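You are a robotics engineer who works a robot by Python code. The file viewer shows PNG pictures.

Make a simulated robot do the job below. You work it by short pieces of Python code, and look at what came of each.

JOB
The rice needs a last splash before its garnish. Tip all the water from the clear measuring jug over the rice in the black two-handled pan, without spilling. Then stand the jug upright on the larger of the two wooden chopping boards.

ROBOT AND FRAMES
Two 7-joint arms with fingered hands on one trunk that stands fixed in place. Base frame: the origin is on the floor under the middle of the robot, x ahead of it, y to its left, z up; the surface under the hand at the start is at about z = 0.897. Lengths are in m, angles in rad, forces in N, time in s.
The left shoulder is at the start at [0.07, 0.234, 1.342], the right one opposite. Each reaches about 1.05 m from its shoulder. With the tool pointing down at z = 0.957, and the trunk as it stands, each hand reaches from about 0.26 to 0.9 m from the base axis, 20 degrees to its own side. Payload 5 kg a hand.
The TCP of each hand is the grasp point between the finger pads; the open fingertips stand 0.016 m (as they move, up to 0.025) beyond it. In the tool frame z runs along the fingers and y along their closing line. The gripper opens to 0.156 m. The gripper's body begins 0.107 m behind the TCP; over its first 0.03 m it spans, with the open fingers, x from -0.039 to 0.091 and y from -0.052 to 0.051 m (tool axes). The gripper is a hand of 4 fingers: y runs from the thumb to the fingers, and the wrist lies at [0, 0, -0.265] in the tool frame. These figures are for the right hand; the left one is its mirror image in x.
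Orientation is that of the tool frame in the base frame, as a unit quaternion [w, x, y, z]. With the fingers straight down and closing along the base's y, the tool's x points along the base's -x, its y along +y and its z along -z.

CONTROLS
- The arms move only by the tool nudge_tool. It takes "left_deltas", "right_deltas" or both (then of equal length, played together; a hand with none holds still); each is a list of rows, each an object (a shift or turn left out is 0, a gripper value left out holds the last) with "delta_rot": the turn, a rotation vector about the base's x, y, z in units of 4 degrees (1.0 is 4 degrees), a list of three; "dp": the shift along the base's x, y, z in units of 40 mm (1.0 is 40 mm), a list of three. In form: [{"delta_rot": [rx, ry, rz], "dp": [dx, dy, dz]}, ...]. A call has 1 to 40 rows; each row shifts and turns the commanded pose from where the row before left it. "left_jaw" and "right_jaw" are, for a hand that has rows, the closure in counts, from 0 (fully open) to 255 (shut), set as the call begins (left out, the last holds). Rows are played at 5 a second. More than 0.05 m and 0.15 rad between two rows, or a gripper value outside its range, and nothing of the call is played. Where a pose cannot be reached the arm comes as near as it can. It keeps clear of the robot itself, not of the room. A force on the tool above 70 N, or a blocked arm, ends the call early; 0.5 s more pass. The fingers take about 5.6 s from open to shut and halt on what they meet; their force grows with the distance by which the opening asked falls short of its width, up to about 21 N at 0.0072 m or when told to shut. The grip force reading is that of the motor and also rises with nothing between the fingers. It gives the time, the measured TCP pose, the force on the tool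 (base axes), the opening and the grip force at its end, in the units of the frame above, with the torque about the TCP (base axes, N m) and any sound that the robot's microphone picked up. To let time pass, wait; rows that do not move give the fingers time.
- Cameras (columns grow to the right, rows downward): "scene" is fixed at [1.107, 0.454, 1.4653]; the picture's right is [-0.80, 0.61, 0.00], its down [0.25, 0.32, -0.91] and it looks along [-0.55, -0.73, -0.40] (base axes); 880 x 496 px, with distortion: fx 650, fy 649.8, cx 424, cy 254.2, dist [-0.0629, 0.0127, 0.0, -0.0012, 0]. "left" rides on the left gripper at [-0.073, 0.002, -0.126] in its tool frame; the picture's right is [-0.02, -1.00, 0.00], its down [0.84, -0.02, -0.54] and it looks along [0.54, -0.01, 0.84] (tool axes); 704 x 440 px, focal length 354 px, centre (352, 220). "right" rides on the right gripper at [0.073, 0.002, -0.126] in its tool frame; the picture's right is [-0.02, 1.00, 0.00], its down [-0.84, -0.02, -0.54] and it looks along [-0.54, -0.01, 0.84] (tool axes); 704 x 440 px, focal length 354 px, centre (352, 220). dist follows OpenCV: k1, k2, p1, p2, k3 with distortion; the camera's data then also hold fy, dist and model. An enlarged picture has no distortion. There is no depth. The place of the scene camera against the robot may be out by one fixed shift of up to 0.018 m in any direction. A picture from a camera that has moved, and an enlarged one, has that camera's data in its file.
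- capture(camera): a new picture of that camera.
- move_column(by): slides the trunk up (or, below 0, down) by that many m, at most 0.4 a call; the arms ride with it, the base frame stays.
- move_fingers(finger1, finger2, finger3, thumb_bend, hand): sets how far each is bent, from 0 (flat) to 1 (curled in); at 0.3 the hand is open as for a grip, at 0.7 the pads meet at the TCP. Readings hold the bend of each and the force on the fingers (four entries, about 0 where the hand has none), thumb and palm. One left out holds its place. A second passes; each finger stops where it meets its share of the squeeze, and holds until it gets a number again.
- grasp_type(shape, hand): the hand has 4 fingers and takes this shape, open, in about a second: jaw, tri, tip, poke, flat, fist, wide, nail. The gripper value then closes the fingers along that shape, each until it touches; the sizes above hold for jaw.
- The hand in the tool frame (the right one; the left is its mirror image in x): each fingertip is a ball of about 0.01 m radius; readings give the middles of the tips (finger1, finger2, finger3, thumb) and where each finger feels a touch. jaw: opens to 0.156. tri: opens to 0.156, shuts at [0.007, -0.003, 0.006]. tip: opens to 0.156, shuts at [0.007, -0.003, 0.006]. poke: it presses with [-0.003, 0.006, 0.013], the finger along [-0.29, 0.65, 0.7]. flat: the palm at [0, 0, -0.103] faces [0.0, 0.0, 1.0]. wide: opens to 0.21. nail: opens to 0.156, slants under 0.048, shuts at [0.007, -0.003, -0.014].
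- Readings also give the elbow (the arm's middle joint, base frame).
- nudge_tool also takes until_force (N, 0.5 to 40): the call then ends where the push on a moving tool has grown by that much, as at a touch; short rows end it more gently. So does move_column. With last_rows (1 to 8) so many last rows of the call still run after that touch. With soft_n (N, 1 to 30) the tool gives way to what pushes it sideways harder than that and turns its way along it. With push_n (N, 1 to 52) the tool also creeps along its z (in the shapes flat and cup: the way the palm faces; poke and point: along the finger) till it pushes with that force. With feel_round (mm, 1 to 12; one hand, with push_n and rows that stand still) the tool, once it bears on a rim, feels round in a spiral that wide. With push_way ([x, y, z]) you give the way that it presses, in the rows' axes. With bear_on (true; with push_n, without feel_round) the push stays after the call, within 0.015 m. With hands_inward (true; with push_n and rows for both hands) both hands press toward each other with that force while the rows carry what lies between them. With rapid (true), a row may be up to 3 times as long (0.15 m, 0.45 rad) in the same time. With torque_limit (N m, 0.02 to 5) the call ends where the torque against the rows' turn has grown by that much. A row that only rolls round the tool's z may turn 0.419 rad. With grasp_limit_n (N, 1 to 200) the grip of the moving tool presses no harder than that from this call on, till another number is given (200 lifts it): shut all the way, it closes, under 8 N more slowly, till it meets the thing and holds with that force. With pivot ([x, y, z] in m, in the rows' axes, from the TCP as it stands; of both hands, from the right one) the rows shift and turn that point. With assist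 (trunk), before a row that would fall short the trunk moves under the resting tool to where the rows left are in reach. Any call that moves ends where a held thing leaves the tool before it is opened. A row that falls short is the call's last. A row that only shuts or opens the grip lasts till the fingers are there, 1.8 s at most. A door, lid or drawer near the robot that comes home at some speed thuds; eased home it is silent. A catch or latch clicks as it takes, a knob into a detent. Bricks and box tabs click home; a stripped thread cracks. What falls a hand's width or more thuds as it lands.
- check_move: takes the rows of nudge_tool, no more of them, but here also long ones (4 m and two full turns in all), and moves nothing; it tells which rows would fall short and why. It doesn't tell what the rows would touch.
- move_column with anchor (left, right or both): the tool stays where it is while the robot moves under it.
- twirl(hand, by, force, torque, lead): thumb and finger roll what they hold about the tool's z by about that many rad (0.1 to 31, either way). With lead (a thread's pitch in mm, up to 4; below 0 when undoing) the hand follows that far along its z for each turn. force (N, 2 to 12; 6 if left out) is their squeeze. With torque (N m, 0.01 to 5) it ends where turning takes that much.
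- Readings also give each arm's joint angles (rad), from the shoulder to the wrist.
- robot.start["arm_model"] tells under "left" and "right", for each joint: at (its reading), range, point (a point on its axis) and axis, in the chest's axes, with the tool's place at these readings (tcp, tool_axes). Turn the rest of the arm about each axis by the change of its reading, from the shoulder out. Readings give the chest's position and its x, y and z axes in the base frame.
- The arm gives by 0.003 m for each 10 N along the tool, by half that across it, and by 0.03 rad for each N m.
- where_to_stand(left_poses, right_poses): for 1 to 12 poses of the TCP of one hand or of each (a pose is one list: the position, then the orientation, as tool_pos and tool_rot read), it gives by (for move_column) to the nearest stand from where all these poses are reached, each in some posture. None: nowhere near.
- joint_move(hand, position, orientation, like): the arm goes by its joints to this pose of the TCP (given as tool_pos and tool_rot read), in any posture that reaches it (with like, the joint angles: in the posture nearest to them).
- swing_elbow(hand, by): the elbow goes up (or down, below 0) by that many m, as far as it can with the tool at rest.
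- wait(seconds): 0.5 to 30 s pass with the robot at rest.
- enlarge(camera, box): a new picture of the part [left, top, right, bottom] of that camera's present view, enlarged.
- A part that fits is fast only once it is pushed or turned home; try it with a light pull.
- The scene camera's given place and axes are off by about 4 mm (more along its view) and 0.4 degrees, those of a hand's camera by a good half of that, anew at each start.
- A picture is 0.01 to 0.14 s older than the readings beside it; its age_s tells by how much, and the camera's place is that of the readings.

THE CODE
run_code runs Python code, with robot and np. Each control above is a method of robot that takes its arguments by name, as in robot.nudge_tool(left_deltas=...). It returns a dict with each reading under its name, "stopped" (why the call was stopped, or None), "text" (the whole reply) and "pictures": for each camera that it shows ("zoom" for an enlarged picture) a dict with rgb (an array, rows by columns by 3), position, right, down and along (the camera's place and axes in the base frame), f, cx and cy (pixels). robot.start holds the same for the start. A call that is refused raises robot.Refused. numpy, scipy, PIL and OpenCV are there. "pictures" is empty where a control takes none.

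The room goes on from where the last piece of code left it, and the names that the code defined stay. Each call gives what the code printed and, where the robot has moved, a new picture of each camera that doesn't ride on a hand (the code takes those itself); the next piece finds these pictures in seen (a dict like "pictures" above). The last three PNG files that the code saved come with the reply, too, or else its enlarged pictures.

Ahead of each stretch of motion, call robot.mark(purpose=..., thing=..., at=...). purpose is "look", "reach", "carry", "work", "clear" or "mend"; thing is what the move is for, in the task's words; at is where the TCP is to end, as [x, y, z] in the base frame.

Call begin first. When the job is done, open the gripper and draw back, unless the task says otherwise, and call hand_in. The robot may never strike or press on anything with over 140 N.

Request:
begin()

```text
The code runs in /workdir/runs/start0.
time: 0.0
left_tool_pos: [0.5307, -0.0683, 1.3117]
left_tool_rot: [0.001, -0.002, 1.0, 0.0]
left_wrist_force: [0.3, 0.1, -0.4]
left_torque: [0.02, 0.01, 0.02]
left_finger_gap: 0.156
left_grip_force: 0.0
left_shape: jaw
left_bend: [0.3, 0.3, 0.3, 0.3]
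left_finger forces: [0.0, 0.0, 0.0, 0.0, 0.1, 0.1]
left_fingertips: [[-0.0223, 0.0885, 0.0058], [0.0229, 0.0878, 0.0054], [0.0218, -0.0878, 0.0056], [-0.022, -0.0883, 0.0056]]
left_joint angles: [2.018, 0.34, -1.599, 1.415, -1.169, 1.752, -0.463]
left_elbow: [0.3804, 0.321, 1.4893]
right_tool_pos: [0.4446, -0.5516, 1.2664]
right_tool_rot: [0.0, -0.001, 1.0, 0.0]
right_wrist_force: [-0.4, -0.5, -0.5]
right_torque: [0.0, 0.02, 0.01]
right_finger_gap: 0.1559
right_grip_force: 0.0
right_shape: jaw
right_bend: [0.3, 0.3, 0.3, 0.3]
right_finger forces: [0.1, 0.0, 0.0, 0.0, 0.0, 0.1]
right_fingertips: [[0.0217, 0.0865, 0.0058], [-0.0224, 0.088, 0.0056], [-0.0219, -0.0871, 0.006], [0.0222, -0.0866, 0.0059]]
right_joint angles: [0.574, 1.983, -0.436, 1.679, -1.208, 1.702, 1.501]
right_elbow: [0.024, -0.5606, 1.4631]
trunk travel left (down, up): [-0.728, 0.212]
chest position: [0.0009, -0.0001, 1.3423]
chest axes: [[1.0, 0.0002, -0.0001], [-0.0002, 1.0, 0.0002], [0.0001, -0.0002, 1.0]]
at 0 s; pictures: scene
```

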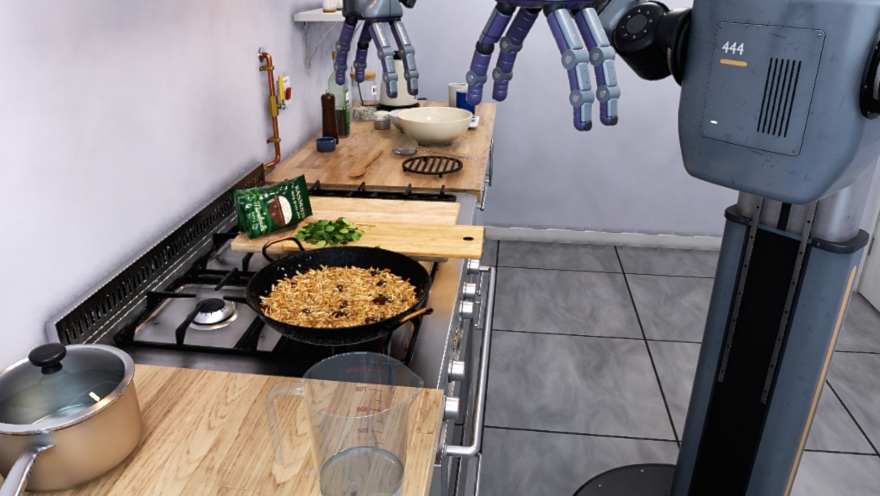

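```python
from PIL import Image
import json
print({k:(v if k not in('pictures','text') else None) for k,v in robot.start.items()})
def save(p,name): Image.fromarray(p['rgb']).save(name)
P={}
for c in ['scene','left','right']:
    r=robot.capture(camera=c); P[c]=r['pictures'][c]; save(P[c],c+'0.png')
    print({k:v for k,v in P[c].items() if k!='rgb'})
```

```text
{'stopped': None, 'text': None, 'time': 0.0, 'left_tool_pos': [0.5307, -0.0683, 1.3117], 'left_tool_rot': [0.001, -0.002, 1.0, 0.0], 'left_wrist_force': [0.3, 0.1, -0.4], 'left_torque': [0.02, 0.01, 0.02], 'left_finger_gap': 0.156, 'left_grip_force': 0.0, 'left_shape': 'jaw', 'left_bend': [0.3, 0.3, 0.3, 0.3], 'left_finger forces': [0.0, 0.0, 0.0, 0.0, 0.1, 0.1], 'left_fingertips': [[-0.0223, 0.0885, 0.0058], [0.0229, 0.0878, 0.0054], [0.0218, -0.0878, 0.0056], [-0.022, -0.0883, 0.0056]], 'left_joint angles': [2.018, 0.34, -1.599, 1.415, -1.169, 1.752, -0.463], 'left_elbow': [0.3804, 0.321, 1.4893], 'right_tool_pos': [0.4446, -0.5516, 1.2664], 'right_tool_rot': [0.0, -0.001, 1.0, 0.0], 'right_wrist_force': [-0.4, -0.5, -0.5], 'right_torque': [0.0, 0.02, 0.01], 'right_finger_gap': 0.1559, 'right_grip_force': 0.0, 'right_shape': 'jaw', 'right_bend': [0.3, 0.3, 0.3, 0.3], 'right_finger forces': [0.1, 0.0, 0.0, 0.0, 0.0, 0.1], 'right_fingertips': [[0.0217, 0.0865, 0.0058], [-0.0224, 0.088, 0.0056], [-0.0219, -0.0871, 0.006], [0.0222, -0.0866, 0.0059]], 'right_joint angles': [0.574, 1.983, -0.436, 1.679, -1.208, 1.702, 1.501], 'right_elbow': [0.024, -0.5606, 1.4631], 'trunk travel left (down, up)': [-0.728, 0.212], 'chest position': [0.0009, -0.0001, 1.3423], 'chest axes': [[1.0, 0.0002, -0.0001], [-0.0002, 1.0, 0.0002], [0.0001, -0.0002, 1.0]], 'pictures': None, 'arm_model': {'left': {'at': [2.01725, 0.33964, -1.59837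, 1.41564, -1.17007, 1.75161, -0.46304], 'range': [[-1.15192, 2.96706], [-0.40143, 2.56563], [-2.56563, 2.56563], [0.03491, 2.51327], [-2.86234, 2.86234], [-2.00713, 2.00713], [-3.00197, 3.00197]], 'point': [[0.0698, 0.1573, 0.0001], [0.0698, 0.2339, 0.0], [0.1595, 0.269, 0.043], [0.3789, 0.3201, 0.147], [0.4644, 0.2167, 0.184], [0.5302, -0.0664, 0.236], [0.5302, -0.0665, 0.181]], 'axis': [[0.0, -1.0, 0.0002], [-0.4319, 0.0002, 0.9019], [-0.8504, -0.3332, -0.4071], [0.4234, 0.0258, -0.9056], [-0.44, 0.8796, -0.1807], [0.8943, 0.4474, 0.0001], [-0.0005, 0.0008, 1.0]], 'slides': [False, False, False, False, False, False, False], 'tcp': [0.5303, -0.0666, -0.0287], 'tool_axes': [[-1.0, -0.0009, -0.0005], [-0.0009, 1.0, -0.0008], [0.0005, -0.0008, -1.0]]}, 'right': {'at': [0.57404, 1.98234, -0.43633, 1.67866, -1.20794, 1.701, 1.50046], 'range': [[-1.15192, 2.96706], [-0.40143, 2.56563], [-2.56563, 2.56563], [0.03491, 2.51327], [-2.86234, 2.86234], [-2.00713, 2.00713], [-3.00197, 3.00197]], 'point': [[0.0698, -0.1567, 0.0001], [0.0698, -0.2333, 0.0001], [0.0469, -0.3299, 0.0356], [0.0254, -0.5609, 0.1237], [0.1555, -0.6008, 0.1528], [0.4445, -0.553, 0.1902], [0.4445, -0.553, 0.1352]], 'axis': [[0.0, -1.0, 0.0002], [-0.8397, -0.0001, -0.5431], [-0.2172, -0.9164, 0.3361], [-0.0963, 0.3627, 0.9269], [0.9891, -0.0694, 0.1299], [0.07, 0.9975, -0.0002], [0.0001, -0.0002, -1.0]], 'slides': [False, False, False, False, False, False, False], 'tcp': [0.4445, -0.5531, -0.0745], 'tool_axes': [[-1.0, -0.0002, -0.0001], [-0.0002, 1.0, -0.0002], [0.0001, -0.0002, -1.0]]}}}
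{'position': array([1.107 , 0.454 , 1.4653]), 'right': array([-0.7952,  0.6063,  0.    ]), 'down': array([ 0.2451,  0.3214, -0.9147]), 'along': array([-0.5546, -0.7273, -0.4042]), 'f': 650.0, 'cx': 424.0, 'cy': 254.2, 'fy': 649.8, 'dist': array([-0.0629,  0.0127,  0.    , -0.0012,  0.    ]), 'model': 'radial', 'age_s': 0.04}
{'position': array([ 0.6036, -0.0657,  1.4392]), 'right': array([ 0.0257, -0.9997, -0.0016]), 'down': array([-0.8382, -0.0224,  0.5448]), 'along': array([-0.5447, -0.0128, -0.8385]), 'f': 354.3, 'cx': 352.0, 'cy': 220.0, 'age_s': 0.032}
{'position': array([ 0.3715, -0.5516,  1.3927]), 'right': array([2.430e-02, 9.997e-01, 1.000e-04]), 'down': array([ 0.8387, -0.0206,  0.5442]), 'along': array([ 0.5441, -0.0131, -0.839 ]), 'f': 354.3, 'cx': 352.0, 'cy': 220.0, 'age_s': 0.029}
at 0 s; pictures: scene0.png, left0.png, right0.png
```

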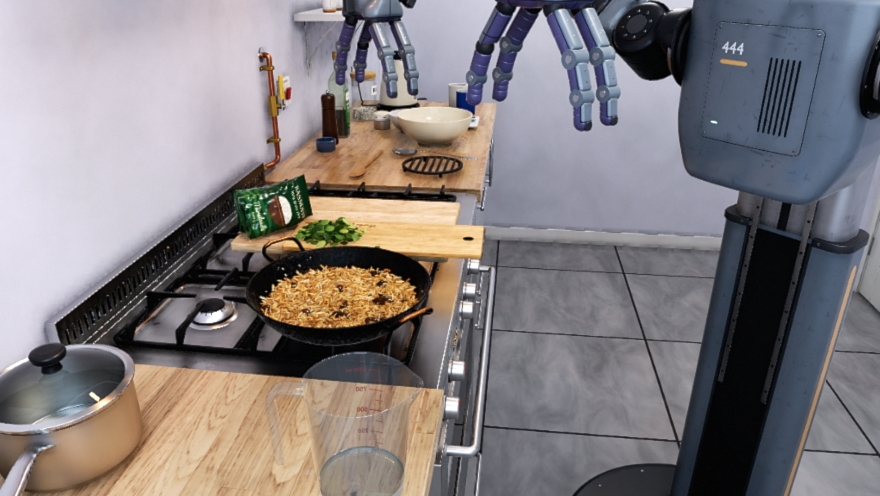

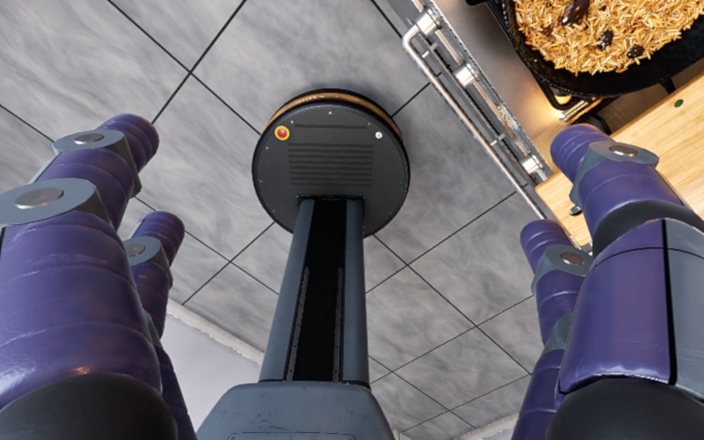

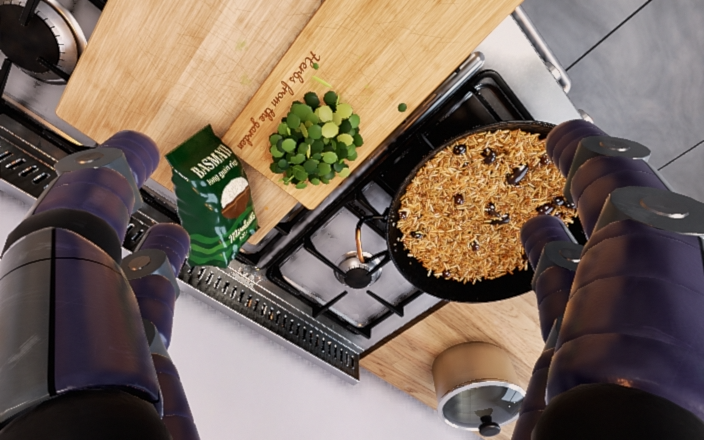

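```python
Z={}
for n,b in [('jug',[240,330,480,496]),('pan',[220,215,460,365]),('board',[210,160,500,290])]:
    r=robot.enlarge(camera='scene',box=b); Z[n]=r['pictures']['zoom']; save(Z[n],n+'.png')
    print(Z[n]['rgb'].shape,{k:v for k,v in Z[n].items() if k!='rgb'})
```

```text
(497, 880, 3) {'position': array([1.107 , 0.454 , 1.4653]), 'right': array([-0.7952,  0.6063,  0.    ]), 'down': array([ 0.2451,  0.3214, -0.9147]), 'along': array([-0.5546, -0.7273, -0.4042]), 'f': 1912.1, 'cx': 630.5, 'cy': -223.4, 'age_s': 0.04}
(497, 880, 3) {'position': array([1.107 , 0.454 , 1.4653]), 'right': array([-0.7952,  0.6063,  0.    ]), 'down': array([ 0.2451,  0.3214, -0.9147]), 'along': array([-0.5546, -0.7273, -0.4042]), 'f': 2140.9, 'cx': 718.6, 'cy': 129.7, 'age_s': 0.04}
(497, 880, 3) {'position': array([1.107 , 0.454 , 1.4653]), 'right': array([-0.7952,  0.6063,  0.    ]), 'down': array([ 0.2451,  0.3214, -0.9147]), 'along': array([-0.5546, -0.7273, -0.4042]), 'f': 1961.2, 'cx': 649.9, 'cy': 337.4, 'age_s': 0.04}
at 0 s; pictures: jug.png, pan.png, board.png
```

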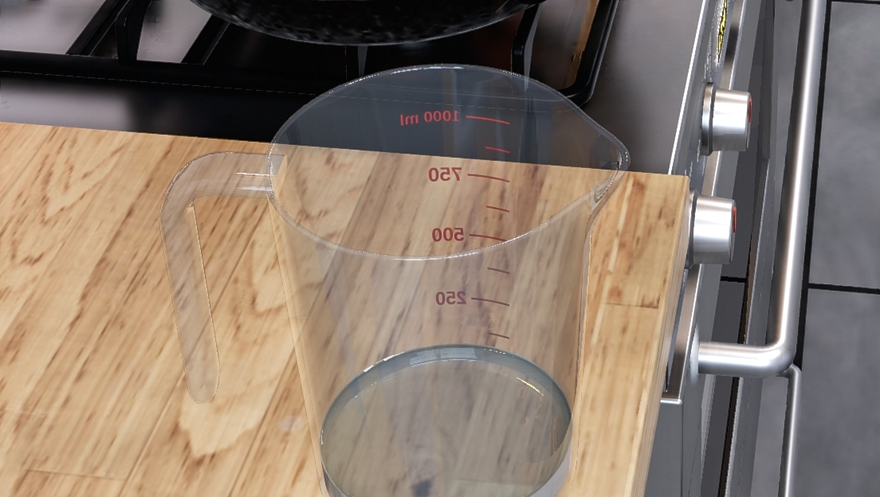

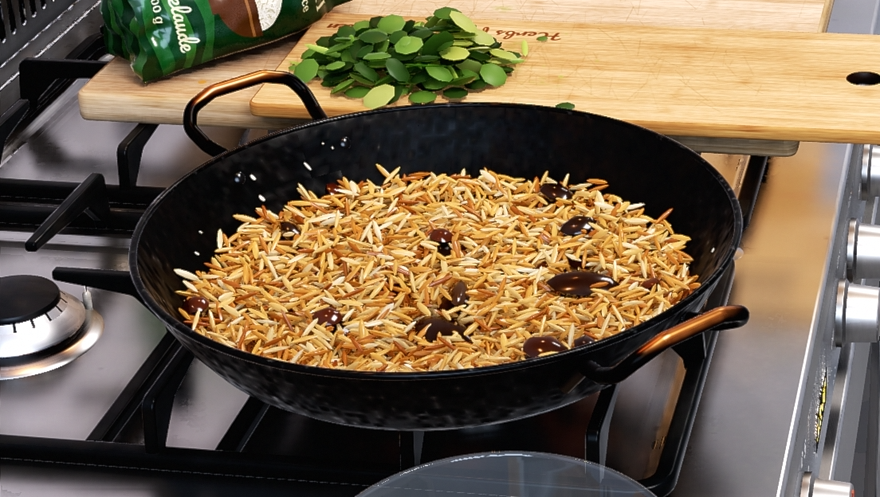

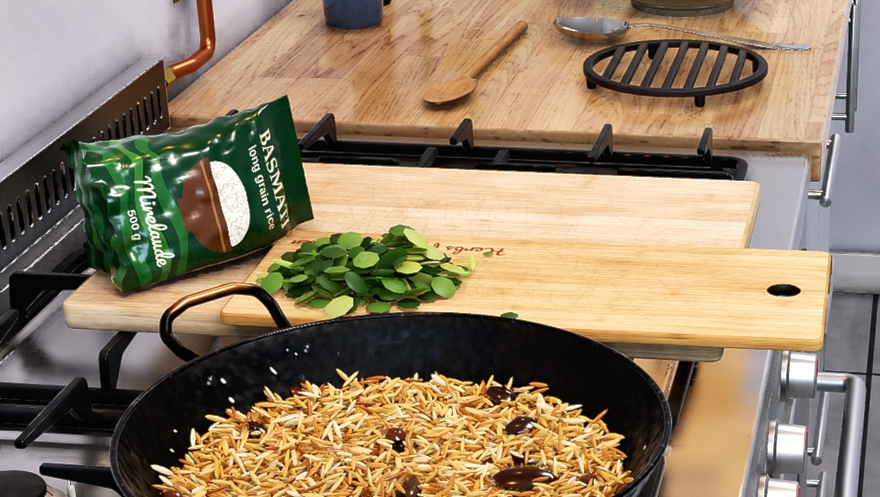

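```python
import cv2
def ray(p,u,v):
    if 'dist' in p and p.get('dist') is not None:
        K=np.array([[p['f'],0,p['cx']],[0,p.get('fy',p['f']),p['cy']],[0,0,1]])
        x,y=cv2.undistortPoints(np.array([[[u,v]]],float),K,np.array(p['dist']))[0,0]
    else: x,y=(u-p['cx'])/p['f'],(v-p['cy'])/p['f']
    d=np.array(p['along'])+x*np.array(p['right'])+y*np.array(p['down'])
    return np.array(p['position']),d/np.linalg.norm(d)
def onz(p,u,v,z):
    o,d=ray(p,u,v); return o+d*(z-o[2])/d[2]
def proj(p,X):
    X=np.atleast_2d(X)-p['position']
    c=np.stack([X@p['right'],X@p['down'],X@p['along']],1)
    x,y=c[:,0]/c[:,2],c[:,1]/c[:,2]
    if 'dist' in p:
        k1,k2,p1,p2,k3=p['dist']; r2=x*x+y*y; s=1+k1*r2+k2*r2**2+k3*r2**3
        x,y=x*s+2*p1*x*y+p2*(r2+2*x*x),y*s+p1*(r2+2*y*y)+2*p2*x*y
    return np.stack([p['cx']+p['f']*x,p['cy']+p.get('fy',p['f'])*y],1)
def tri(*obs):
    A=np.zeros((3,3));b=np.zeros(3);R=[]
    for p,u,v in obs:
        o,d=ray(p,u,v);M=np.eye(3)-np.outer(d,d);A+=M;b+=M@o;R.append((o,M))
    X=np.linalg.solve(A,b)
    return X,[float(np.linalg.norm(M@(X-o))) for o,M in R]
np.set_printoptions(precision=4,suppress=True)
for n,b in [('rboard',[40,0,400,260]),('rpan',[340,100,620,320]),('rjug',[400,240,704,440])]:
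    r=robot.enlarge(camera='right',box=b); Z[n]=r['pictures']['zoom']; save(Z[n],n+'.png')
    print(Z[n]['rgb'].shape)
```

```text
(440, 704, 3)
(440, 704, 3)
(440, 704, 3)
at 0 s; pictures: rboard.png, rpan.png, rjug.png
```

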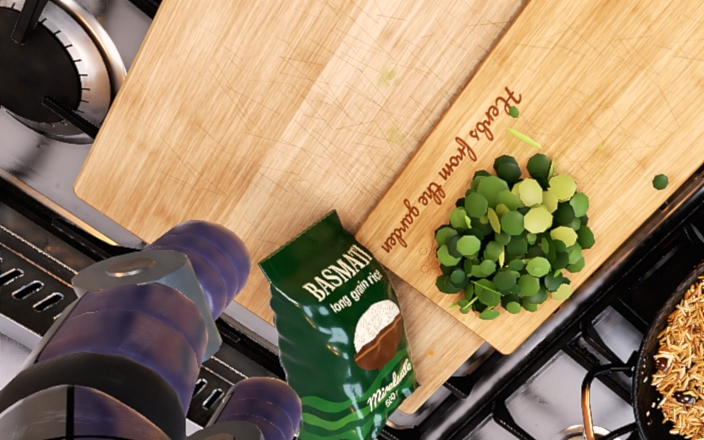

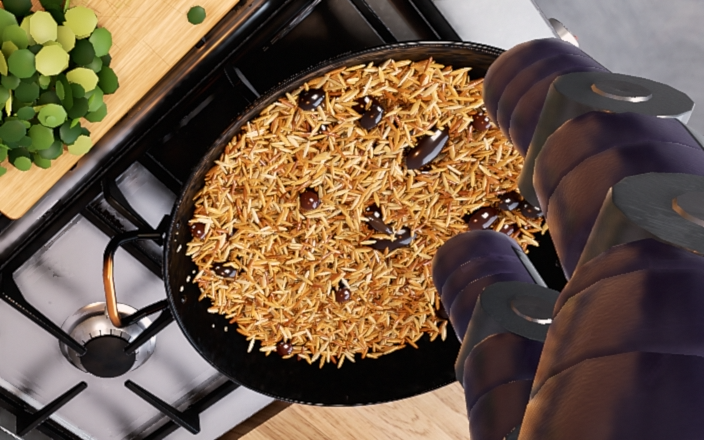

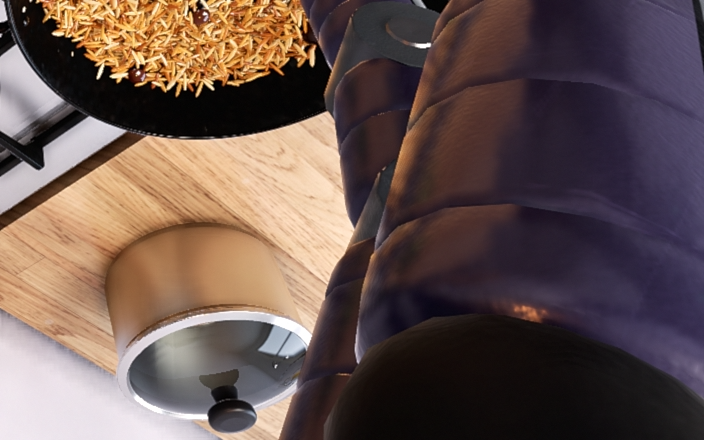

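```python
print('leaf',tri((Z['pan'],565,105),(Z['rboard'],660,181)), tri((Z['pan'],565,105),(P['left'],679,103)),tri((Z['rboard'],660,181),(P['left'],679,103)))
print('leaf2',tri((Z['board'],488,254),(Z['rboard'],514,111)))
print('big raisin',tri((Z['pan'],582,283),(Z['rpan'],427,149)),tri((P['left'],574,11),(Z['rpan'],427,149)))
print('red raisin',tri((Z['pan'],440,238),(Z['rpan'],309,199)))
print('small corner',tri((Z['pan'],253,103),(Z['rboard'],505,354)))
print('big corner',tri((Z['pan'],82,95),(Z['rboard'],408,413)))
print('knob',tri((P['scene'],47,353),(Z['rjug'],232,418)))
print('burner',tri((P['scene'],210,305),(Z['rpan'],105,355)))
print('hole',tri((Z['board'],783,290),(P['left'],576,210)))
for u,v in [(0,122),(690,175),(632,497)]: print('counter',onz(Z['jug'],u,v,0.897))
for u,v in [(0,230),(145,138)]: print('counter r',onz(Z['rjug'],u,v,0.897))
print(onz(P['right'],361,361,.897))
for n,b in [('jugb',[290,420,430,496]),('jugt',[290,340,440,430]),('jugh',[250,365,350,480])]:
    r=robot.enlarge(camera='scene',box=b); Z[n]=r['pictures']['zoom']; save(Z[n],n+'.png')
```

```text
leaf (array([ 0.4881, -0.4985,  0.9799]), [0.0030075496205406163, 0.003007549620540406]) (array([ 0.4975, -0.4823,  0.9862]), [0.0043231695766935245, 0.004323169576693357]) (array([ 0.4899, -0.4953,  0.9667]), [0.0006842191601664668, 0.0006842191601663647])
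leaf2 (array([ 0.4416, -0.5943,  0.9798]), [0.0030946196472164816, 0.003094619647216571])
big raisin (array([ 0.5854, -0.3376,  0.9635]), [0.002920289403626718, 0.0029202894036267526]) (array([ 0.5893, -0.3293,  0.9504]), [9.985536310944277e-05, 9.985536310926095e-05])
red raisin (array([ 0.6207, -0.413 ,  0.9683]), [0.0043586189699831, 0.004358618969983205])
small corner (array([ 0.6264, -0.617 ,  0.9754]), [0.003463808261574719, 0.003463808261574552])
big corner (array([ 0.6927, -0.7111,  0.965 ]), [0.004016309693304708, 0.004016309693304767])
knob (array([ 1.0698, -0.3139,  1.0551]), [0.005579600387662494, 0.005579600387662766])
burner (array([ 0.7986, -0.5565,  0.9281]), [0.005051850416048705, 0.005051850416048336])
hole (array([ 0.3404, -0.4069,  0.9897]), [0.0032488251010019025, 0.003248825101001879])
counter [ 0.8594 -0.4134  0.897 ]
counter [ 0.6022 -0.1589  0.897 ]
counter [ 0.7557 -0.0057  0.897 ]
counter r [ 1.0153 -0.4981  0.897 ]
counter r [ 0.8914 -0.3717  0.897 ]
[ 1.0711 -0.5483  0.897 ]
at 0 s; pictures: jugb.png, jugt.png, jugh.png
```

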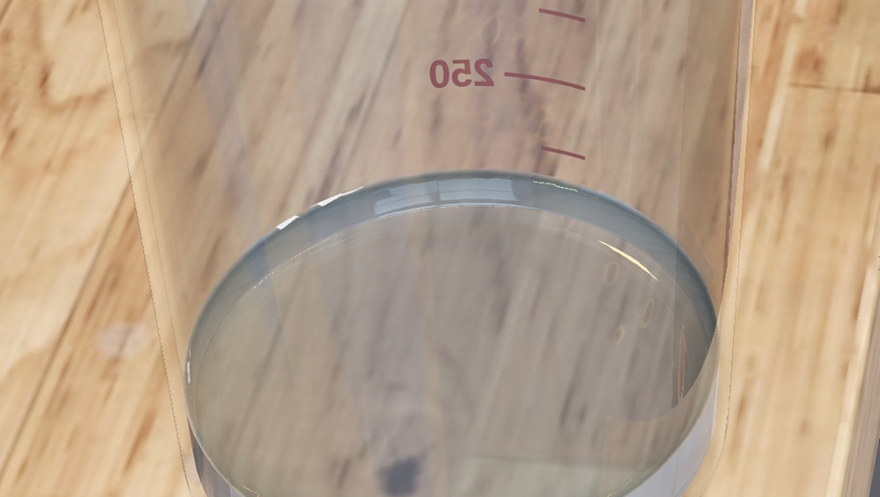

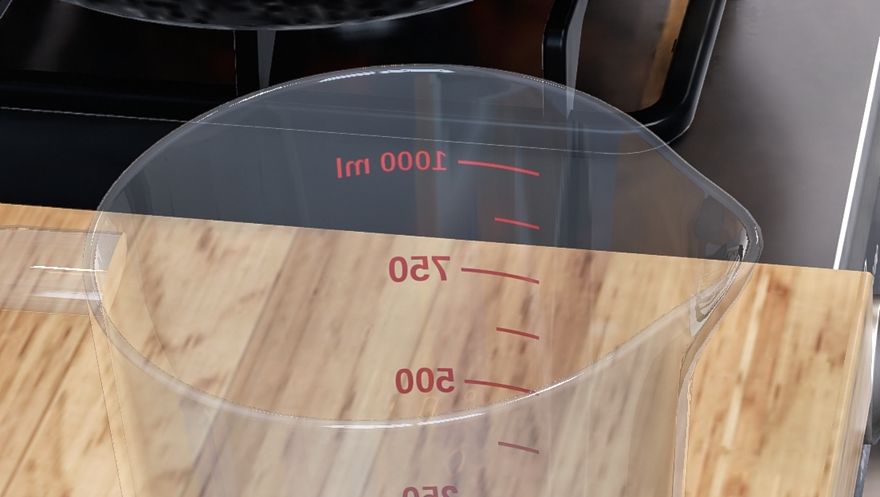

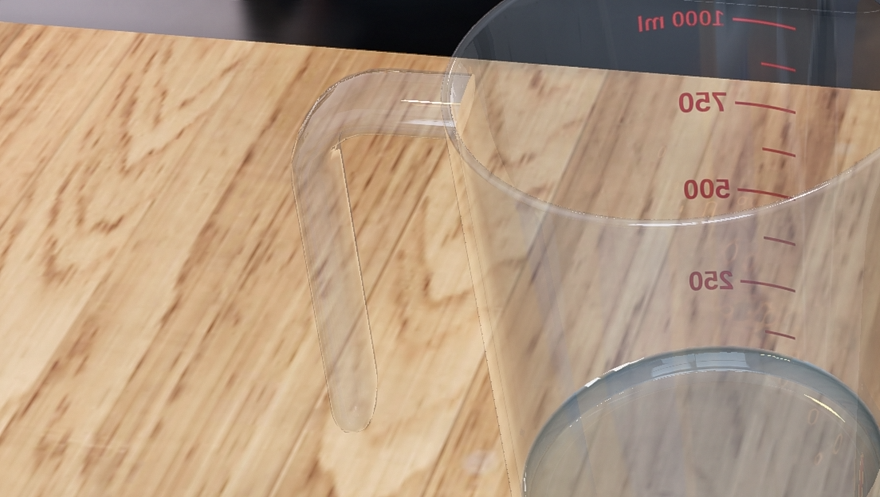

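```python
from scipy.spatial.transform import Rotation as Rot
from PIL import ImageDraw
def Rq(q): return Rot.from_quat([q[1],q[2],q[3],q[0]])
def qR(R): 
    q=R.as_quat(); return [float(q[3]),float(q[0]),float(q[1]),float(q[2])]
S=robot.start
tips={h:np.array(S[h+'_tool_pos'])+Rq(S[h+'_tool_rot']).apply(S[h+'_fingertips']) for h in('left','right')}
for n,b,h in [('lt',[450,60,630,140],'left'),('rt',[320,50,440,110],'right')]:
    r=robot.enlarge(camera='scene',box=b); Z[n]=r['pictures']['zoom']
    im=Image.fromarray(Z[n]['rgb']);d=ImageDraw.Draw(im)
    for X in tips[h]:
        u,v=proj(Z[n],X)[0]; rr=0.01*Z[n]['f']/((X-Z[n]['position'])@Z[n]['along'])
        d.ellipse([u-rr,v-rr,u+rr,v+rr],outline='yellow'); print(h,u,v,rr)
    im.save(n+'.png')
r=robot.enlarge(camera='left',box=[440,0,704,250]); Z['lz']=r['pictures']['zoom']; save(Z['lz'],'lz.png')
```

```text
left 684.4840295172937 408.2317395767192 45.56457124689731
left 810.9439042659069 378.2545684056132 43.92944397321431
left 267.06877497756057 263.7185162246535 37.29605316607634
left 144.17750064700343 282.5337185402375 38.39776214264025
right 707.1831333056435 369.6138171226503 41.860544175221044
right 559.8281431215585 390.4610406871209 42.83379941784668
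right 173.5673091589265 293.0101215172108 38.39988123521655
right 317.88450901642204 276.08734289992003 37.662945825092656
at 0 s; pictures: lt.png, rt.png, lz.png
```

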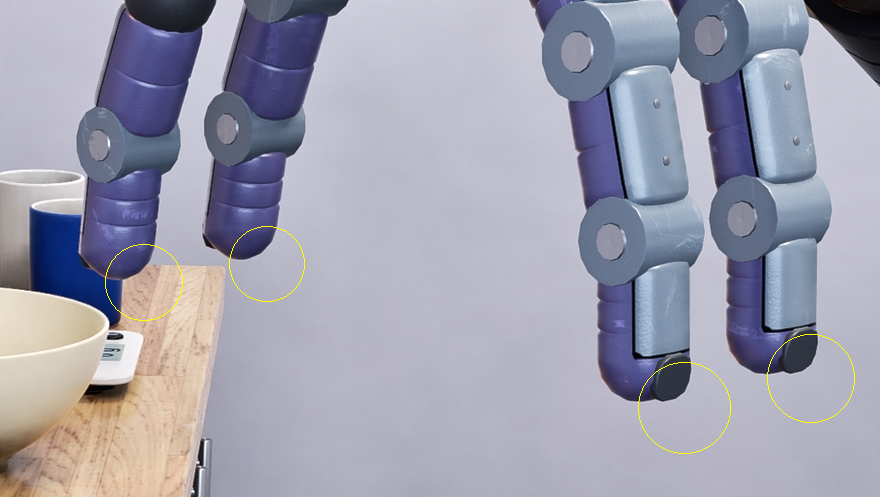

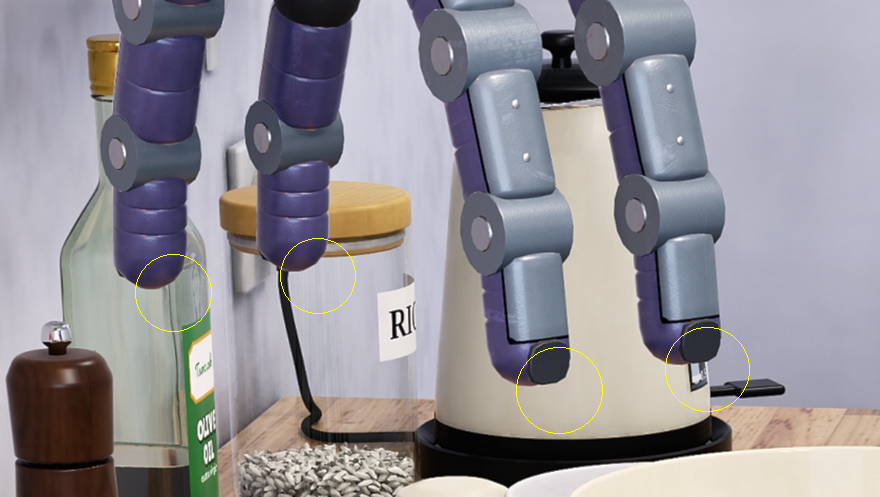

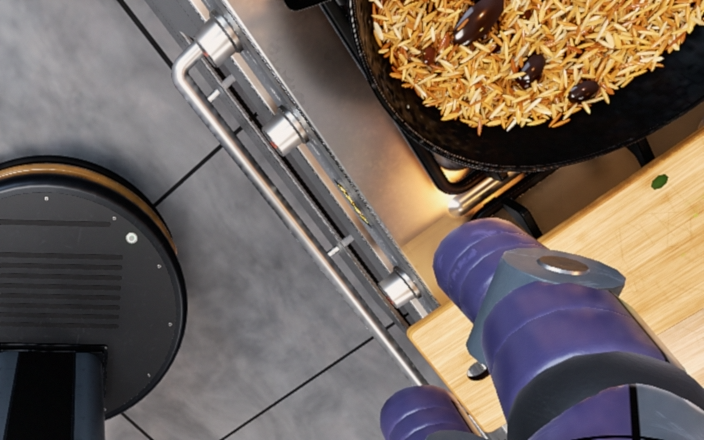

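```python
from scipy.optimize import least_squares
def corr(p,x):
    q=dict(p);R=Rot.from_rotvec(x[3:6]);q['position']=np.array(p['position'])+x[:3]
    for k in('right','down','along'): q[k]=R.apply(p[k])
    return q
lo=[(642,358),(771,331),(240,223),(117,241)];ro=[(681,325),(528,345),(149,253),(293,236)]
feat=[[('s',Z['pan'],565,105),('r',Z['rboard'],660,181),('l',Z['lz'],659,181)],
[('s',Z['board'],488,254),('r',Z['rboard'],514,111)],
[('s',Z['pan'],582,283),('r',Z['rpan'],427,149),('l',Z['lz'],477,21)],
[('s',Z['pan'],577,226),('r',Z['rpan'],369,112),('l',Z['lz'],531,69)],
[('s',Z['pan'],555,192),('r',Z['rpan'],311,98),('l',Z['lz'],583,90)],
[('s',Z['pan'],440,238),('r',Z['rpan'],309,199)],
[('s',Z['pan'],253,103),('r',Z['rboard'],505,354)],
[('s',Z['pan'],82,95),('r',Z['rboard'],408,413)],
[('s',P['scene'],47,353),('r',Z['rjug'],232,418)],
[('s',Z['pan'],328,317),('r',Z['rpan'],342,294)],
[('s',Z['pan'],195,305),('r',Z['rpan'],284,348)],
]
def res(x,show=False):
    c={'s':x[:6],'r':x[6:12],'l':x[12:18]};out=[]
    for n,obs,h in(('lt',lo,'left'),('rt',ro,'right')):
        for (u,v),X in zip(obs,tips[h]):
            o,d=ray(corr(Z[n],c['s']),u,v);e=(X-o)-d*((X-o)@d);out+=list(e/0.0015)
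    for f in feat:
        ob=[(corr(p,c[k]),u,v) for k,p,u,v in f];X,e=tri(*ob)
        if show:print(X,np.array(e))
        for p,u,v in ob:
            o,d=ray(p,u,v);out+=list(((X-o)-d*((X-o)@d))/0.0015)
    out+=list(x[:3]/0.011)+list(x[3:6]/0.005)
    for i in(6,12): out+=list(x[i:i+3]/0.002)+list(x[i+3:i+6]/0.003)
    return np.array(out)
s=least_squares(res,np.zeros(18));CAL=s.x;print(CAL.reshape(3,6),s.cost);res(CAL,True)
print(np.sqrt(np.diag(np.linalg.inv(s.jac.T@s.jac))).reshape(3,6))
cs=lambda p:corr(p,CAL[:6]); cr=lambda p:corr(p,CAL[6:12]); cl=lambda p:corr(p,CAL[12:])
for zc in (0.897,0.905):
  print(zc)
  for u,v in [(0,122),(690,175),(632,497)]: print('counter',onz(cs(Z['jug']),u,v,zc))
  for u,v in [(0,230),(145,138)]: print('counter r',onz(cr(Z['rjug']),u,v,zc))
```

```text
[[-0.0007  0.0127 -0.0081 -0.0007 -0.002   0.001 ]
 [-0.0001  0.0007 -0.0003  0.0015 -0.0001 -0.0009]
 [-0.001  -0.0003  0.0004 -0.0006  0.0011 -0.0011]] 3.5324267087330896
[ 0.4886 -0.4939  0.9689] [0.0004 0.0001 0.0004]
[ 0.4406 -0.5921  0.9681] [0.0002 0.0002]
[ 0.5872 -0.3299  0.9539] [0.0002 0.0006 0.0006]
[ 0.5587 -0.376   0.958 ] [0.0007 0.0006 0.0007]
[ 0.5469 -0.4159  0.9597] [0.0002 0.0002 0.0004]
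[ 0.6228 -0.4068  0.9588] [0.0006 0.0006]
[ 0.6275 -0.6146  0.9659] [0.0009 0.0009]
[ 0.6939 -0.7098  0.956 ] [0.0005 0.0005]
[ 1.0731 -0.3091  1.0485] [0.0004 0.0004]
[ 0.7079 -0.3691  0.9576] [0. 0.]
[ 0.7574 -0.4092  0.9631] [0.0003 0.0003]
[[0.005  0.0027 0.0025 0.0019 0.0036 0.0027]
 [0.0016 0.0018 0.0017 0.0027 0.0026 0.0027]
 [0.0016 0.0017 0.0018 0.0025 0.0027 0.0028]]
0.897
counter [ 0.8641 -0.3891  0.897 ]
counter [ 0.611  -0.1376  0.897 ]
counter [0.7618 0.0132 0.897 ]
counter r [ 1.0151 -0.4972  0.897 ]
counter r [ 0.8916 -0.3707  0.897 ]
0.905
counter [ 0.8676 -0.3768  0.905 ]
counter [ 0.618 -0.129  0.905]
counter [0.7667 0.0197 0.905 ]
counter r [ 1.0047 -0.498   0.905 ]
counter r [ 0.8832 -0.3736  0.905 ]
at 0 s; pictures: none, as the robot has not moved
```

```python
def fitc(pts):
    pts=np.array(pts)[:,:2];A=np.c_[2*pts,np.ones(len(pts))];s=np.linalg.lstsq(A,(pts**2).sum(1),rcond=None)[0]
    c=s[:2];r=np.sqrt(s[2]+c@c);return c,r,np.std(np.linalg.norm(pts-c,axis=1))
wat=[(186,370),(200,318),(240,260),(300,213),(380,181),(470,169),(560,177),(640,213),(695,270),(718,335),(190,420),(215,470)]
for z in (0.915,0.92,0.925,0.93): print('water',z,fitc([onz(cs(Z['jugb']),u,v,z) for u,v in wat]))
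bot=[(470,204),(380,217),(300,255),(560,217),(620,248)]
rim=[(84,265),(97,210),(140,158),(200,116),(300,77),(420,64),(520,75),(100,325),(150,376),(250,417),(350,428),(450,419)]
for z in (1.04,1.05,1.06,1.07,1.08): 
    c,r,e=fitc([onz(cs(Z['jugt']),u,v,z) for u,v in rim]); sp=onz(cs(Z['jugt']),763,238,z)
    print('rim',z,c,r,e,'spout',sp,np.linalg.norm(sp[:2]-c),np.degrees(np.arctan2(*(sp[:2]-c)[::-1])))
pr=[(129,262),(150,205),(220,155),(330,117),(470,102),(600,115),(700,155),(742,222),(715,283),(640,335),(520,367),(400,377),(280,366),(180,330)]
pr2=[(164,265),(175,205),(215,140),(290,80),(380,47),(450,41),(185,340),(240,385),(330,406),(420,394)]
for z in (0.98,0.99,1.0,1.01):
    print('pan',z,fitc([onz(cs(Z['pan']),u,v,z) for u,v in pr]),fitc([onz(cr(Z['rpan']),u,v,z) for u,v in pr2]))
print('big board',[onz(cs(Z['board']),u,v,0.956) for u,v in[(64,305),(760,182),(723,350),(305,163)]],onz(cr(Z['rboard']),73,190,.956),onz(cr(Z['rboard']),162,0,.956))
print('small board',[onz(cs(Z['board']),u,v,0.968) for u,v in[(221,313),(831,252),(823,340),(290,232)]],onz(cr(Z['rboard']),355,235,.968),onz(cr(Z['rboard']),530,0,.968))
print('bag',tri((cs(Z['board']),288,95),(cr(Z['rboard']),259,264)),tri((cs(Z['board']),313,218),(cr(Z['rboard']),335,210)))
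```

```text
water 0.915 (array([ 0.8092, -0.0455]), np.float64(0.04976186374855036), np.float64(0.0003692998554920597))
water 0.92 (array([ 0.8119, -0.0408]), np.float64(0.04930296084498594), np.float64(0.00036589417967514126))
water 0.925 (array([ 0.8147, -0.0361]), np.float64(0.04884405794140526), np.float64(0.000362488503858203))
water 0.93 (array([ 0.8174, -0.0314]), np.float64(0.04838515503784458), np.float64(0.00035908282804128033))
rim 1.04 [ 0.8057 -0.0519] 0.06195451261021235 0.0004204101204920365 spout [ 0.7483 -0.0053  1.04  ] 0.07394294953721375 140.96240631180447
rim 1.05 [ 0.8129 -0.0394] 0.06046944433835961 0.0004103327636570649 spout [0.7568 0.006  1.05  ] 0.07217051483216297 140.96240631180538
rim 1.06 [ 0.8201 -0.027 ] 0.05898437606649761 0.0004002554068221028 spout [0.7654 0.0173 1.06  ] 0.07039808012710276 140.96240631180447
rim 1.07 [ 0.8273 -0.0146] 0.057499307794649776 0.0003901780499871432 spout [0.774  0.0286 1.07  ] 0.06862564542205174 140.96240631180493
rim 1.08 [ 0.8345 -0.0021] 0.056014239522792456 0.00038010069315216666 spout [0.7826 0.04   1.08  ] 0.06685321071699465 140.9624063118049
pan 0.98 (array([ 0.6341, -0.3852]), np.float64(0.15272528947756403), np.float64(0.000909153658376718)) (array([ 0.656 , -0.3591]), np.float64(0.15090714425337887), np.float64(0.0006004225000994594))
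pan 0.99 (array([ 0.644 , -0.3673]), np.float64(0.14952472882584145), np.float64(0.0008901011397315142)) (array([ 0.6491, -0.3637]), np.float64(0.14724809199351804), np.float64(0.0005858640289499687))
pan 1.0 (array([ 0.6539, -0.3495]), np.float64(0.14632416817412028), np.float64(0.0008710486210862584)) (array([ 0.6422, -0.3684]), np.float64(0.14358903973366166), np.float64(0.0005713055578005349))
pan 1.01 (array([ 0.6638, -0.3316]), np.float64(0.14312360752239747), np.float64(0.0008519961024410221)) (array([ 0.6353, -0.373 ]), np.float64(0.1399299874738037), np.float64(0.0005567470866510755))
big board [array([ 0.6948, -0.7109,  0.956 ]), array([ 0.1757, -0.618 ,  0.956 ]), array([ 0.3972, -0.3916,  0.956 ]), array([ 0.4315, -0.8719,  0.956 ])] [ 0.4877 -0.9168  0.956 ] [ 0.3736 -0.8057  0.956 ]
small board [array([ 0.6306, -0.6094,  0.968 ]), array([ 0.2526, -0.4524,  0.968 ]), array([ 0.356 , -0.3452,  0.968 ]), array([ 0.5276, -0.7125,  0.968 ])] [ 0.5223 -0.7158  0.968 ] [ 0.3791 -0.5776  0.968 ]
bag (array([ 0.5066, -0.742 ,  1.0571]), [0.0005223477359092739, 0.0005223477359090828]) (array([ 0.5028, -0.7252,  0.9692]), [0.00030038239681405283, 0.0003003823968140352])
at 0 s; pictures: none, as the robot has not moved
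```

```python
AM=S['arm_model']
def fk(h,q,chest=np.array([0.0009,-0.0001,1.3423])):
    m=AM[h];R=np.eye(3);t=np.zeros(3);pts=[]
    for i in range(7):
        p=np.array(m['point'][i]);a=np.array(m['axis'][i]);a=a/np.linalg.norm(a)
        pts.append(R@p+t+chest)
        Ri=Rot.from_rotvec(a*(q[i]-m['at'][i])).as_matrix()
        t=R@(p-Ri@p)+t;R=R@Ri
    return R@np.array(m['tcp'])+t+chest,Rot.from_matrix(R@np.array(m['tool_axes']).T),np.array(pts)
def ik(h,pos,R,q0,w=0.01,chest=np.array([0.0009,-0.0001,1.3423])):
    rg=np.array(AM[h]['range']);q0=np.clip(q0,rg[:,0]+1e-3,rg[:,1]-1e-3)
    def f(q):
        p,Rr,_=fk(h,q,chest);return np.r_[(p-pos)*3,(Rr*R.inv()).as_rotvec(),w*(q-q0)]
    s=least_squares(f,q0,bounds=(rg[:,0],rg[:,1]));return s.x,np.linalg.norm(s.fun[:6])
def toolR(head,pitch,up=True):
    h,p=np.radians([head,pitch]);z=np.array([np.cos(h)*np.cos(p),np.sin(h)*np.cos(p),-np.sin(p)])
    y=np.array([np.sin(h),-np.cos(h),0])*(1 if up else -1);return Rot.from_matrix(np.c_[np.cross(y,z),y,z])
q0=np.array(S['right_joint angles']);print(fk('right',q0)[0])
# pan handles
print('far handle',tri((cs(Z['pan']),275,76),(cr(Z['rpan']),112,245)),tri((cs(Z['pan']),195,102),(cr(Z['rpan']),115,318)))
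for z in(1.0,1.01,1.02):print('near handle',onz(cs(Z['pan']),738,315,z),onz(cs(Z['pan']),650,348,z))
# jug handle in its plane
JC=np.array([0.816,-0.034,0.91]);sd=np.array([np.cos(np.radians(141)),np.sin(np.radians(141)),0]);ad=np.cross([0,0,1],sd)
def onpl(p,u,v,P0,n):
    o,d=ray(p,u,v);return o+d*((P0-o)@n)/(d@n)
for u,v in[(470,75),(450,135),(380,70),(370,133),(292,170),(340,152),(331,405),(378,392),(355,432),(452,150),(497,390)]:
    X=onpl(cs(Z['jugh']),u,v,JC,ad);print((u,v),round(-(X-JC)@sd,4),round(X[2],4))
def rows_between(poses):
    out=[]
    for (p0,R0),(p1,R1) in zip(poses[:-1],poses[1:]):
        out.append({'dp':[float(x) for x in (p1-p0)/0.04],'delta_rot':[float(x) for x in np.degrees((R1*R0.inv()).as_rotvec())/4]})
    return out
cur=(np.array(S['right_tool_pos']),Rq(S['right_tool_rot']))
for up in(True,False):
    Rg=toolR(23,25,up);pg=np.array([0.816,-0.034,0.985]);pp=pg-Rg.apply([0,0,0.14])
    rv=(Rg*cur[1].inv()).as_rotvec();print(up,np.degrees(np.linalg.norm(rv)),rv)
    q=q0.copy()
    for t in np.linspace(0,1,21)[1:]:
        q,e=ik('right',cur[0]+(pp-cur[0])*t,Rot.from_rotvec(rv*t)*cur[1],q)
        if round(t*20)%4==0:print(round(t,2),q,round(e,4),fk('right',q)[2][[3,5]].ravel())
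    q,e=ik('right',pg,Rg,q);print(q,e,fk('right',q)[2][[3,5]].ravel())
    print(robot.check_move(right_deltas=rows_between([cur,(pp,Rg),(pg,Rg)]))['text'])
```

```text
[ 0.445  -0.5532  1.268 ]
far handle (array([ 0.6349, -0.5495,  1.0027]), [0.006472326872702367, 0.00647232687270235]) (array([ 0.6895, -0.5454,  1.0051]), [0.0011225309778061428, 0.001122530977805831])
near handle [ 0.5972 -0.1896  1.    ] [ 0.645  -0.1895  1.    ]
near handle [ 0.6083 -0.1753  1.01  ] [ 0.6551 -0.1751  1.01  ]
near handle [ 0.6194 -0.1609  1.02  ] [ 0.6652 -0.1608  1.02  ]
(470, 75) 0.0538 1.0529
(450, 135) 0.0603 1.0345
(380, 70) 0.0764 1.0539
(370, 133) 0.0807 1.0347
(292, 170) 0.1018 1.0229
(340, 152) 0.0889 1.0287
(331, 405) 0.0991 0.9465
(378, 392) 0.0861 0.9512
(355, 432) 0.0935 0.9375
(452, 150) 0.0601 1.0299
(497, 390) 0.0542 0.9527
True 160.73608578543173 [ 1.4979  0.3063 -2.3522]
0.2 [ 0.3832  1.7992 -0.3047  1.6605 -1.0487  1.618   2.0799] 0.0 [ 0.0736 -0.5779  1.4191  0.4928 -0.5369  1.4746]
0.4 [ 0.3459  1.7046 -0.392   1.7484 -0.8961  1.2937  2.5663] 0.0 [ 0.0876 -0.5833  1.3852  0.5055 -0.5055  1.3977]
0.6 [ 0.1753  1.6473 -0.3936  1.9062 -0.8261  0.7906  3.002 ] 0.0004 [ 0.0981 -0.5847  1.3618  0.4942 -0.4383  1.3103]
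0.8 [-0.8149  1.8382  0.3082  2.1046 -0.298   0.0094  3.002 ] 0.0002 [ 0.1668 -0.5697  1.3899  0.4785 -0.3271  1.2257]
1.0 [-1.1519  2.0857  0.73    2.1713  0.3239 -0.495   3.002 ] 0.276 [ 0.2562 -0.5284  1.3982  0.5059 -0.2115  1.2467]
[-1.1519  2.5656  0.6718  1.732   0.6984 -0.2972  3.002 ] 0.40195518333456753 [ 0.3606 -0.4076  1.4433  0.6433 -0.1536  1.2366]
right hand would fall short: row 1, 2 (row 1: joint 1, 7 at its end (1 is at the shoulder); short by 0.082 m and 0.401 rad; another posture of the arm reaches the last pose; with assist the robot looks for a place from which the rows are in reach)
right fingertips at the last pose, as now bent (base frame): [[0.864, -0.11, 1.003], [0.846, -0.117, 0.963], [0.779, 0.043, 0.963], [0.796, 0.05, 1.003]]
False 68.4922429276745 [ 0.2287 -1.1182  0.3554]
0.2 [ 0.6687  1.9332 -0.5391  1.9117 -1.2286  1.3972  1.6378] 0.0 [ 0.0254 -0.5679  1.4453  0.4373 -0.472   1.4798]
0.4 [ 0.6483  1.8173 -0.563   2.073  -1.3935  1.1089  1.7946] 0.0 [ 0.0514 -0.5785  1.4141  0.4342 -0.3959  1.4152]
0.6 [ 0.5948  1.5628 -0.5672  2.1544 -1.7744  0.9437  2.0017] 0.0 [ 0.1051 -0.5847  1.3411  0.4383 -0.3222  1.3383]
0.8 [ 0.5656  1.25   -0.6518  2.1473 -2.2496  0.8402  2.1565] 0.0 [ 0.1623 -0.5606  1.247   0.4523 -0.2497  1.2512]
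1.0 [ 0.5078  0.9347 -0.7362  2.0262 -2.7074  0.6856  2.2258] 0.0 [ 0.2021 -0.503   1.1564  0.4784 -0.1773  1.1561]
[ 0.6962  0.6135 -0.8741  1.5411 -2.7062  0.5495  2.0749] 0.00013899033714580698 [ 0.2805 -0.4152  1.1244  0.5951 -0.1277  1.0969]
every row is in reach
right fingertips at the last pose, as now bent (base frame): [[0.779, 0.043, 0.963], [0.796, 0.05, 1.003], [0.864, -0.11, 1.003], [0.846, -0.117, 0.963]]
at 0 s; pictures: scene
```

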